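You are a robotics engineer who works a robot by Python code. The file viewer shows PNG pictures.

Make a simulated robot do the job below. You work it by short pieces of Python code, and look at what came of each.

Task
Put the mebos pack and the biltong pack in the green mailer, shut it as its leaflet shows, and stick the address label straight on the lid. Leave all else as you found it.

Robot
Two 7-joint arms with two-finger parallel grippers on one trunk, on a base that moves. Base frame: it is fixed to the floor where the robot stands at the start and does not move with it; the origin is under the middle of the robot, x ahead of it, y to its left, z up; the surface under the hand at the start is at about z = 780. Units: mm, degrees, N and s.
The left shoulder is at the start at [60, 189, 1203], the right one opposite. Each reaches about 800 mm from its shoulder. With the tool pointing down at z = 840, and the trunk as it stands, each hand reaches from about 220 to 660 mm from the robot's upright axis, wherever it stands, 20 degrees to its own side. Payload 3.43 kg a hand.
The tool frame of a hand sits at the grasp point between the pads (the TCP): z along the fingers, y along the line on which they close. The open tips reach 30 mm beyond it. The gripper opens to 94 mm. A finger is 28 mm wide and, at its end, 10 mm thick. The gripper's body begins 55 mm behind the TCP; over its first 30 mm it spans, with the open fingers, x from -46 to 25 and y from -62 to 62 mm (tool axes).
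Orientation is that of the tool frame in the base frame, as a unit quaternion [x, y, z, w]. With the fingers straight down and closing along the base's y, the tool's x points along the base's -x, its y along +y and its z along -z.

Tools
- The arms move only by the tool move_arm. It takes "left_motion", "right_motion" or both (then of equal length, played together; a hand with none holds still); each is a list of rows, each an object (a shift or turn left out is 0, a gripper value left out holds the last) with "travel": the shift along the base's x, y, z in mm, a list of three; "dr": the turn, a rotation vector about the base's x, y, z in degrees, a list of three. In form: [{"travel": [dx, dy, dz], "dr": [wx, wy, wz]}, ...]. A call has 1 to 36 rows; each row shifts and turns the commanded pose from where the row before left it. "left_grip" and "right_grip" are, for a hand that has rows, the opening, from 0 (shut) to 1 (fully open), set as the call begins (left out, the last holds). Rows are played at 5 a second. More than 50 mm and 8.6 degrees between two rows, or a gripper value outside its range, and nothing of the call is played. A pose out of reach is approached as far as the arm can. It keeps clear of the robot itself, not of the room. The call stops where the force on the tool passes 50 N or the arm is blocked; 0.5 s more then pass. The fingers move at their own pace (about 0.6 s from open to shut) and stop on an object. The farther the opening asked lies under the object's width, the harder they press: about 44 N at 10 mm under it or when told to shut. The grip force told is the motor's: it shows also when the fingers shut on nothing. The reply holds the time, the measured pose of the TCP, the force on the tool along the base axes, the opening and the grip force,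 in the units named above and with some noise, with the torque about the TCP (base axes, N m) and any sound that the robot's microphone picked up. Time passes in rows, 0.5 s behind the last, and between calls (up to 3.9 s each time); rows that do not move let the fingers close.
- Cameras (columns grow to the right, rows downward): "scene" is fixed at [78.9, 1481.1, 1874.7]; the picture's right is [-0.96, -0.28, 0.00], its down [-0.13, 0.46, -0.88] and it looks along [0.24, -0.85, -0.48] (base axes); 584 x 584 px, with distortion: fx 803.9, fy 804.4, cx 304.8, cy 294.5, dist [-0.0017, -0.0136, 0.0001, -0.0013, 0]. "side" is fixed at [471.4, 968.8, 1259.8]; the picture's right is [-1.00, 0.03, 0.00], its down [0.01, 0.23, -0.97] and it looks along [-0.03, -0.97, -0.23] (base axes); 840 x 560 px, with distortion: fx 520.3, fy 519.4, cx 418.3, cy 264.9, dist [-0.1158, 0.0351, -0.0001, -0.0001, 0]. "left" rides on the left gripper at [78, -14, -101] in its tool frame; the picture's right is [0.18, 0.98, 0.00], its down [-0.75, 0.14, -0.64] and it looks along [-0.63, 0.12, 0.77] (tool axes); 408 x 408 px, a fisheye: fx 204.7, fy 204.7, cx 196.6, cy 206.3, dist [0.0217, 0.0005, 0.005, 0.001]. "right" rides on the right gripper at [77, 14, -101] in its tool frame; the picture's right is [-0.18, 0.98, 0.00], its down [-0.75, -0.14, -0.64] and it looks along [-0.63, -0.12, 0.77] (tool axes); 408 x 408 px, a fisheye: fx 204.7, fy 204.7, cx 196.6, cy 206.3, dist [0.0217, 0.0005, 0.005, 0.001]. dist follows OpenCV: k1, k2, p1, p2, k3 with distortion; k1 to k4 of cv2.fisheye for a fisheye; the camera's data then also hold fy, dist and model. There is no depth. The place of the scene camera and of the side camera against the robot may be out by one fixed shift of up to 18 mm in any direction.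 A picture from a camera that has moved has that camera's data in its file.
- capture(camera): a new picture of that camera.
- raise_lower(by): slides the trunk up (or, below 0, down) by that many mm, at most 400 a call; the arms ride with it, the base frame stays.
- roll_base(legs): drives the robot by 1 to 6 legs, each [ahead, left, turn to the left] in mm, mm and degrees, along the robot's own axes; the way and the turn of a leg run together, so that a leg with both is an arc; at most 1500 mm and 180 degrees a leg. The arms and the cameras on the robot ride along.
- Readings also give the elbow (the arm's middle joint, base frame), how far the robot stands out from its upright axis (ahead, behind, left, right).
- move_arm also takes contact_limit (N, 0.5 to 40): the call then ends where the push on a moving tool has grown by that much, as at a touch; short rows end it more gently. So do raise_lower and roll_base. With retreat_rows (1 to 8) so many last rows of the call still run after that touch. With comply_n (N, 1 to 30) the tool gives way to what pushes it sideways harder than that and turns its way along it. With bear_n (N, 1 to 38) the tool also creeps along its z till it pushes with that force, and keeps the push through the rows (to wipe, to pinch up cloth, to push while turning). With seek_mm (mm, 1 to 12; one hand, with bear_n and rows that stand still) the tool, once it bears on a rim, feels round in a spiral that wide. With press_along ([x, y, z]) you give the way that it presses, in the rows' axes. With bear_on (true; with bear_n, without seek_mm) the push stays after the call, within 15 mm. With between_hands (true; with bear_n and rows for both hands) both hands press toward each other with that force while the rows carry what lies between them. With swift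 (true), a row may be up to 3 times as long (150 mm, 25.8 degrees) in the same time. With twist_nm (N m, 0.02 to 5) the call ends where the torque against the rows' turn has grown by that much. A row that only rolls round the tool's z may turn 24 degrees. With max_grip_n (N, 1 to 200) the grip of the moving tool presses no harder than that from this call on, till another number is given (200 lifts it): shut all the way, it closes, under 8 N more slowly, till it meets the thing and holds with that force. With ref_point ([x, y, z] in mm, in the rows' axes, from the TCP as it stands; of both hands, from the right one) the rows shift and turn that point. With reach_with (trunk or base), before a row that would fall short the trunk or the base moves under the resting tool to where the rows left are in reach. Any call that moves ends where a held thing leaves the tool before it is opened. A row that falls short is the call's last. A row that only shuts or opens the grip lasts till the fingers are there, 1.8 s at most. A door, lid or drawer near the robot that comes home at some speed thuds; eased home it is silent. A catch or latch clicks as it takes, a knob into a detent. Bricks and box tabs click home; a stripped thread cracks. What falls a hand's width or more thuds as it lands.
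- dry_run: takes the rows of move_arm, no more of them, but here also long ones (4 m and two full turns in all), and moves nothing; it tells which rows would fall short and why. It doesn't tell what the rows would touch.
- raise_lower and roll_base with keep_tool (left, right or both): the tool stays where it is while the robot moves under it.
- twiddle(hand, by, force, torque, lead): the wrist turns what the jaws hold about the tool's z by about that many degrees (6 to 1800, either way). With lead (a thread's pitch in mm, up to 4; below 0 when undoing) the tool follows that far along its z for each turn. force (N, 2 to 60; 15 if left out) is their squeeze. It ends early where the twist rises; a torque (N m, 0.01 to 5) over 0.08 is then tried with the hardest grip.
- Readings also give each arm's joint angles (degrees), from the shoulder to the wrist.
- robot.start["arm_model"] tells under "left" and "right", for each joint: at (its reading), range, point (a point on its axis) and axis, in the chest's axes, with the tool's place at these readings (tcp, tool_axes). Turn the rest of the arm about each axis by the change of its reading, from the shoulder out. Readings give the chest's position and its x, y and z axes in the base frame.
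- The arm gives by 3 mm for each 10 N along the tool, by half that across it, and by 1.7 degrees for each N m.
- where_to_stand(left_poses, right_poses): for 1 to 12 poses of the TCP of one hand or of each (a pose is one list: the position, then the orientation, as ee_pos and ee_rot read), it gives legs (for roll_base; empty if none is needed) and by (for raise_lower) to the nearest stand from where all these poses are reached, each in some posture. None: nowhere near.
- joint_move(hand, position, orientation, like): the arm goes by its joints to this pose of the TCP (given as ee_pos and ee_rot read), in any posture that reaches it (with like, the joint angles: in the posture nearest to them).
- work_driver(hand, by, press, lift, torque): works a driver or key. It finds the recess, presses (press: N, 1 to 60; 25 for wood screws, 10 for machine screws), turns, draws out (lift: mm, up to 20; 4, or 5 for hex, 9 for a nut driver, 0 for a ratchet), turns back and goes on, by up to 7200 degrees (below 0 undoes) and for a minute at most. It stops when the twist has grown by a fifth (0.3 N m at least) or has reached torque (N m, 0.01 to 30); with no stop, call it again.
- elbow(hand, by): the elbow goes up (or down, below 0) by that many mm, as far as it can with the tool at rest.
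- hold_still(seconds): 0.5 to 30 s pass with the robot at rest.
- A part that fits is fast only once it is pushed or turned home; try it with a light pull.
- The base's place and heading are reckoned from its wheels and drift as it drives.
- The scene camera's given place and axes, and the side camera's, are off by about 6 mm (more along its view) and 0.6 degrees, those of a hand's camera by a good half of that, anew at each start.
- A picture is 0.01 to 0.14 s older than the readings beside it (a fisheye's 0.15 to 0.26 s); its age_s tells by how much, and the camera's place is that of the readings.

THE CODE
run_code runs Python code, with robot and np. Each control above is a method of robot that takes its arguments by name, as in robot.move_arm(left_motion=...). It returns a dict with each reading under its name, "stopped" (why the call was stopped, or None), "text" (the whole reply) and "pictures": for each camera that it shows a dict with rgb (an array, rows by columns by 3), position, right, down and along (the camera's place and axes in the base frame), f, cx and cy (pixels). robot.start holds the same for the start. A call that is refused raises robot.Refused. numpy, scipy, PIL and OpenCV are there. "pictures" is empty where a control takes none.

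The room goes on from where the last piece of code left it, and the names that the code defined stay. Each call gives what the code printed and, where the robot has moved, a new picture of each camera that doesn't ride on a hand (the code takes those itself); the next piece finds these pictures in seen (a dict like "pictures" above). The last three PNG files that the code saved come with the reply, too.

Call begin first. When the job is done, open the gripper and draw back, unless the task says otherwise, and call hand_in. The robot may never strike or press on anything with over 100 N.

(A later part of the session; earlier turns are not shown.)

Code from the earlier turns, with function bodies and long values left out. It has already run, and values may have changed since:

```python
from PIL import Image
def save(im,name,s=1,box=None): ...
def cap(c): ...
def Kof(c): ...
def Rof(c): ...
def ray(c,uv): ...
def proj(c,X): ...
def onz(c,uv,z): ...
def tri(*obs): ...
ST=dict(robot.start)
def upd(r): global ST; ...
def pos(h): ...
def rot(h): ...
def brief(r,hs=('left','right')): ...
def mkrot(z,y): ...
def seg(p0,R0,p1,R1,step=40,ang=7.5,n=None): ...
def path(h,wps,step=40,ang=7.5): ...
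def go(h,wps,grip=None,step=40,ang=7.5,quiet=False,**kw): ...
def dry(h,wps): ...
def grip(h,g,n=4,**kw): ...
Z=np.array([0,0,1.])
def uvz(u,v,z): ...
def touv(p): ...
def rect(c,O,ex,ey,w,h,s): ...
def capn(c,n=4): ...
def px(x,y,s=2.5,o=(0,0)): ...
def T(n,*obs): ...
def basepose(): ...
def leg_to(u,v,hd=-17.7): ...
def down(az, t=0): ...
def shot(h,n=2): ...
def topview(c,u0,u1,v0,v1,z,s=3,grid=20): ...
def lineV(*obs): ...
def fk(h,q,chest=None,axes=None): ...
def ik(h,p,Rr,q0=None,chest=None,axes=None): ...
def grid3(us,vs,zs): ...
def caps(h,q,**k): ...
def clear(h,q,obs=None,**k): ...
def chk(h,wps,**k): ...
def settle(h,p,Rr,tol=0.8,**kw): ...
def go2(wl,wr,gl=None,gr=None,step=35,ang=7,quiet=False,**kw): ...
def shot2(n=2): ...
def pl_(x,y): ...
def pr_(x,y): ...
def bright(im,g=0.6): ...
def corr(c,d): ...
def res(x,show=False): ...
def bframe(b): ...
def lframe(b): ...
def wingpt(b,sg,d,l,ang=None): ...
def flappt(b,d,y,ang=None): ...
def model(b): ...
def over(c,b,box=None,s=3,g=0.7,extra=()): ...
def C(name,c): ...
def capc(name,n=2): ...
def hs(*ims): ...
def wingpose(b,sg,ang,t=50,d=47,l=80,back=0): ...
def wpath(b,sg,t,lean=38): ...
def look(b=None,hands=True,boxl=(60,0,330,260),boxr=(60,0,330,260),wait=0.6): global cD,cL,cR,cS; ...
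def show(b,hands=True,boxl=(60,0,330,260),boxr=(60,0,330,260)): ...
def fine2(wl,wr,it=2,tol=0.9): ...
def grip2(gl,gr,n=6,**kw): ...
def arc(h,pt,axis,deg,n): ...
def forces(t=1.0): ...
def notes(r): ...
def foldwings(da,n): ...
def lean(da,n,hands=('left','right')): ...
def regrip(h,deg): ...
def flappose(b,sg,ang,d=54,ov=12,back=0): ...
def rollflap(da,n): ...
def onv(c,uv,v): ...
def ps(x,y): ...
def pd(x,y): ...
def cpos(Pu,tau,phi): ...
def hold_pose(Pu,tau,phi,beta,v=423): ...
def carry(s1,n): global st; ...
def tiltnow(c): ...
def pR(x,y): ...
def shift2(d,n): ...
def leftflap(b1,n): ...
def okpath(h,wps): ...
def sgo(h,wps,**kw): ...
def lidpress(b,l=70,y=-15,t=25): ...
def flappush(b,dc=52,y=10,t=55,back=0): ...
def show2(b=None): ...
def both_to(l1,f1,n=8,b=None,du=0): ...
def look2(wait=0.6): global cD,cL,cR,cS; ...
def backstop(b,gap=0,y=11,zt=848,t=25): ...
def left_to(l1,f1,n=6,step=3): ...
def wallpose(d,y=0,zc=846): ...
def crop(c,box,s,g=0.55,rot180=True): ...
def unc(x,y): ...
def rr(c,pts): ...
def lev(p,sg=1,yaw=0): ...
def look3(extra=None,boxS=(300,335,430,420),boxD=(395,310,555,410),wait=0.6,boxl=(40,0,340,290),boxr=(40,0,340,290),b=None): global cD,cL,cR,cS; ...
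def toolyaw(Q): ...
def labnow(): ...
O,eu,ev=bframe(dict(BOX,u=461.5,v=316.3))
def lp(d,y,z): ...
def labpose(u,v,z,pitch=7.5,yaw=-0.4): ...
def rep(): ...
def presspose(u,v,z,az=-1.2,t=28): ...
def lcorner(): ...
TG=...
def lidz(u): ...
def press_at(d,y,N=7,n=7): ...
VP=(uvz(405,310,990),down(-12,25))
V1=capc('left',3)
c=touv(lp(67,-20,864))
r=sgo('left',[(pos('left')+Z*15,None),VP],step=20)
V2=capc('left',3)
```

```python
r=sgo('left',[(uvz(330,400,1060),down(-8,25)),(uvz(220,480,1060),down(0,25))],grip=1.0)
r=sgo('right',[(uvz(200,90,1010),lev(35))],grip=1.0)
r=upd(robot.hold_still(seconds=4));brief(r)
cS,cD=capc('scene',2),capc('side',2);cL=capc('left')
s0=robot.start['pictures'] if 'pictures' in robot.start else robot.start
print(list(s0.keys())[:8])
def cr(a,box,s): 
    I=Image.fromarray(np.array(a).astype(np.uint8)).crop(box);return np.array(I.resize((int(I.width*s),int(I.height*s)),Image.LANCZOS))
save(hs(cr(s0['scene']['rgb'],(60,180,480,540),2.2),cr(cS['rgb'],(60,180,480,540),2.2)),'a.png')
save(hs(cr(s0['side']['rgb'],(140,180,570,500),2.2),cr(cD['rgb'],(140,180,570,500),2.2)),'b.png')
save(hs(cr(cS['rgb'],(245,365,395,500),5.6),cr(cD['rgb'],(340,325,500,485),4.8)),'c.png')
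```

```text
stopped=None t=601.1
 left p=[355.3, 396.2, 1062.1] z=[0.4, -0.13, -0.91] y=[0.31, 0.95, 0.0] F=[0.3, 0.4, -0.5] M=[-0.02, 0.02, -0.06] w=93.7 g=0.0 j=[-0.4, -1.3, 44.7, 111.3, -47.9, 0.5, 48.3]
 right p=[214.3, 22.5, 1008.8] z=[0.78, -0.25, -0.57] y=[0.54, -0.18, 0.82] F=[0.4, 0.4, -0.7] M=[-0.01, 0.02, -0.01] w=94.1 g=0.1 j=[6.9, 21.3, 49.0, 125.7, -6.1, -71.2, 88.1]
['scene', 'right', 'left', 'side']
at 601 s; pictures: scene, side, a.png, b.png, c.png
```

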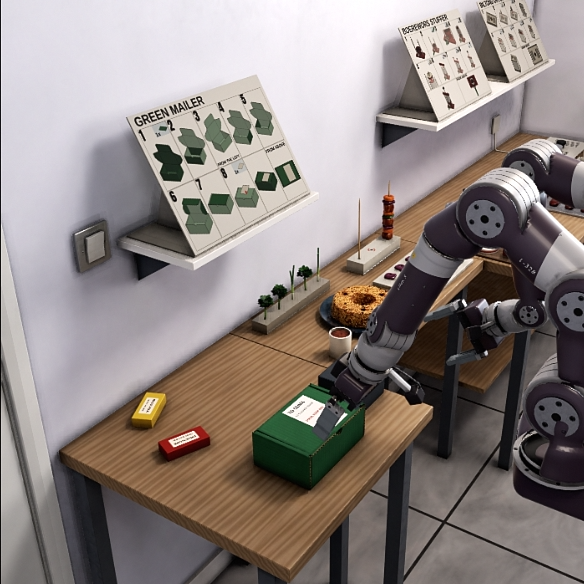

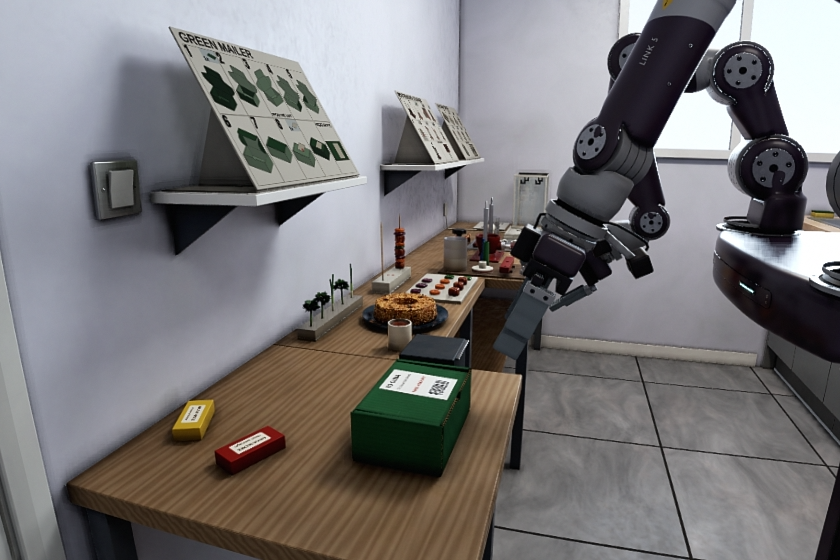

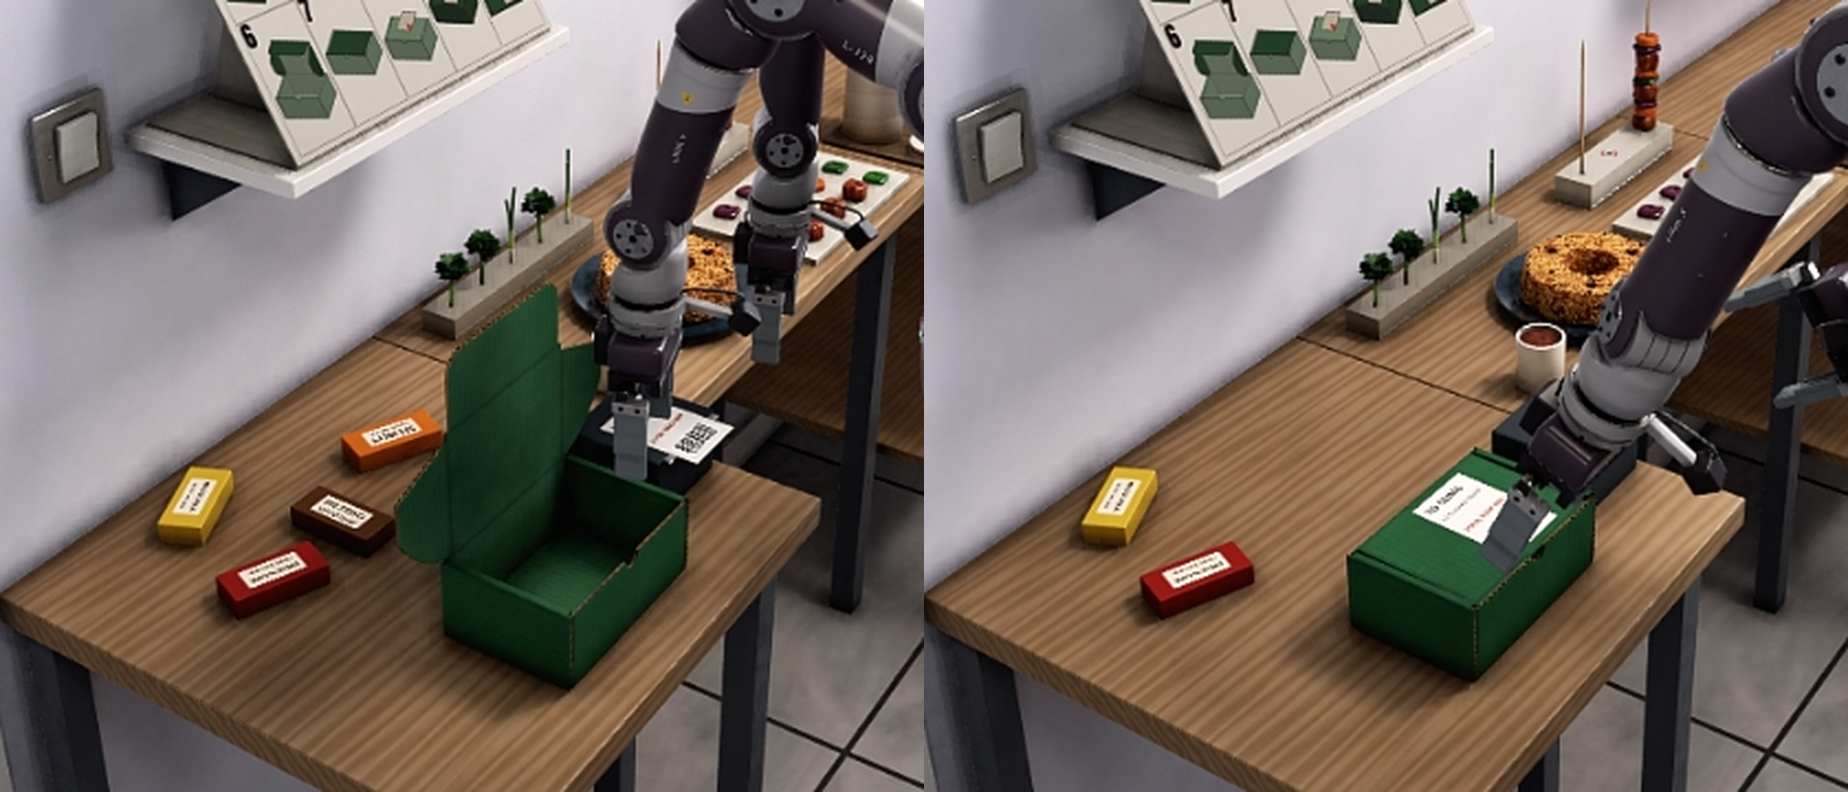

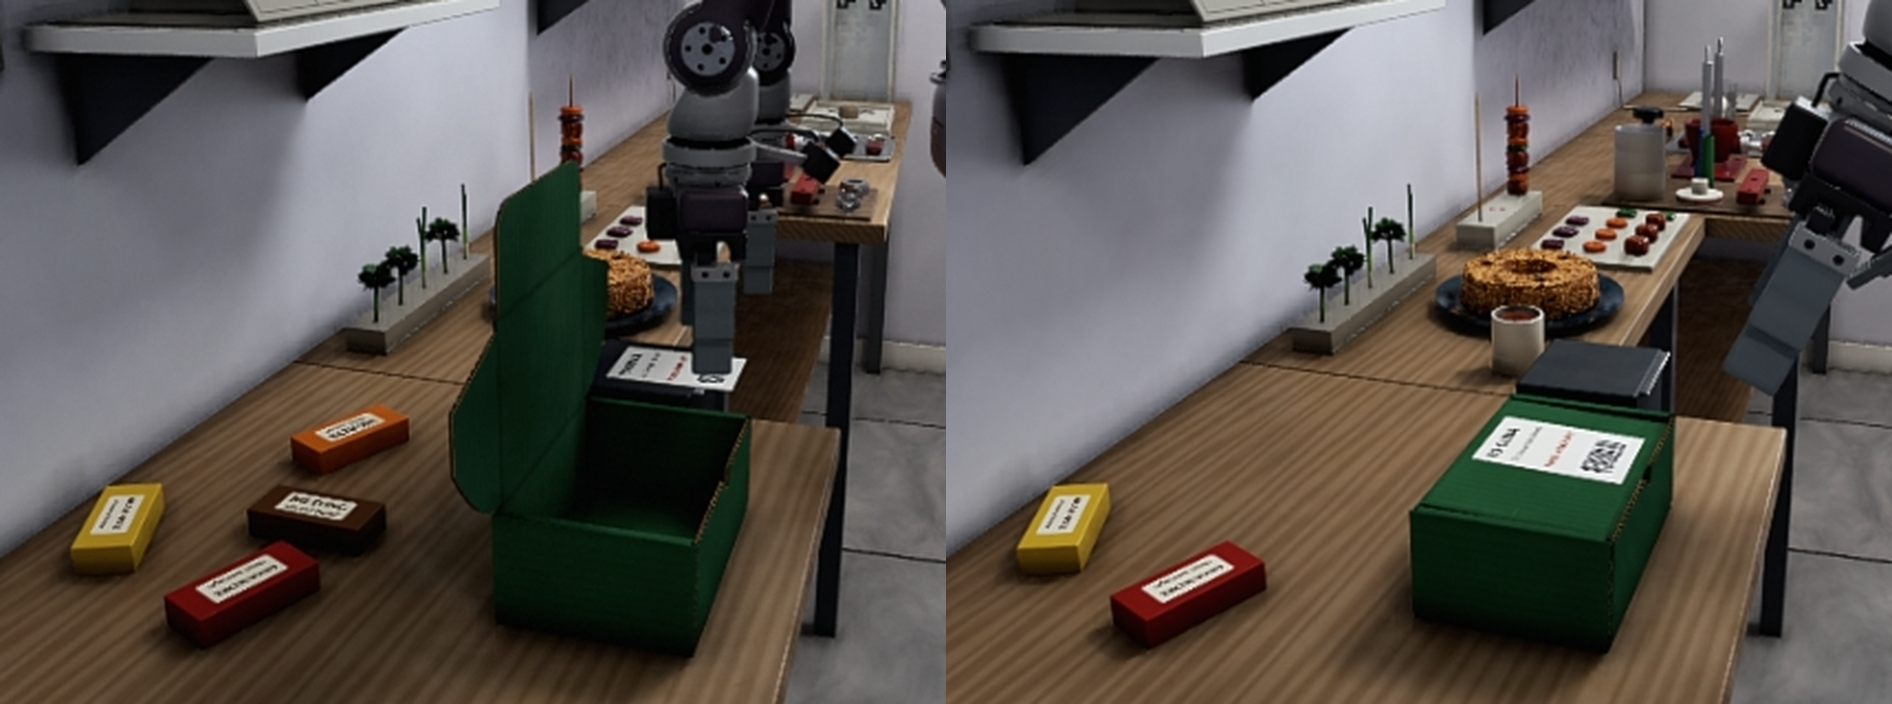

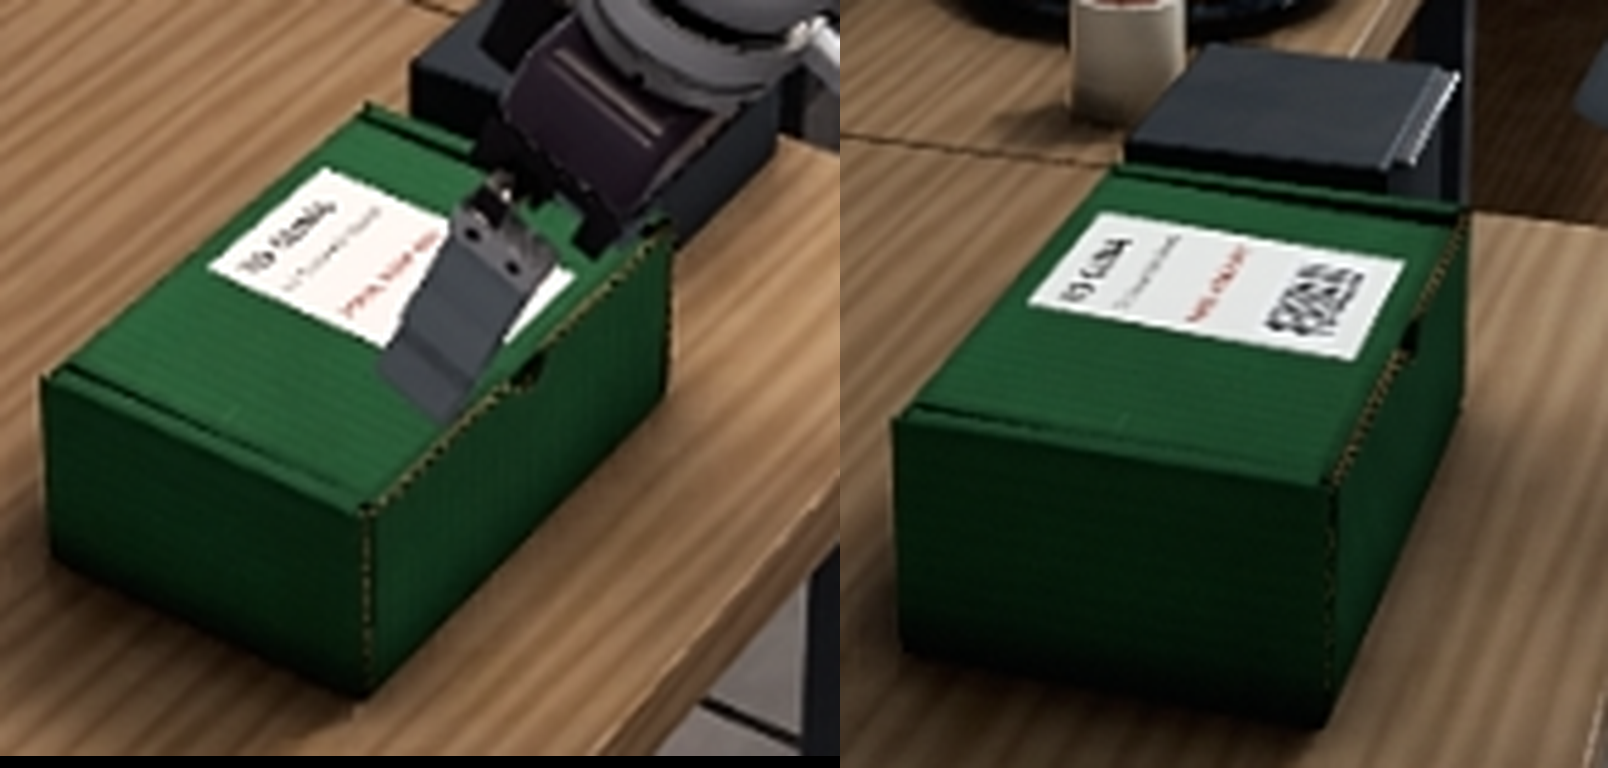

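Request:
hand_in()

```text
Handed in.
```

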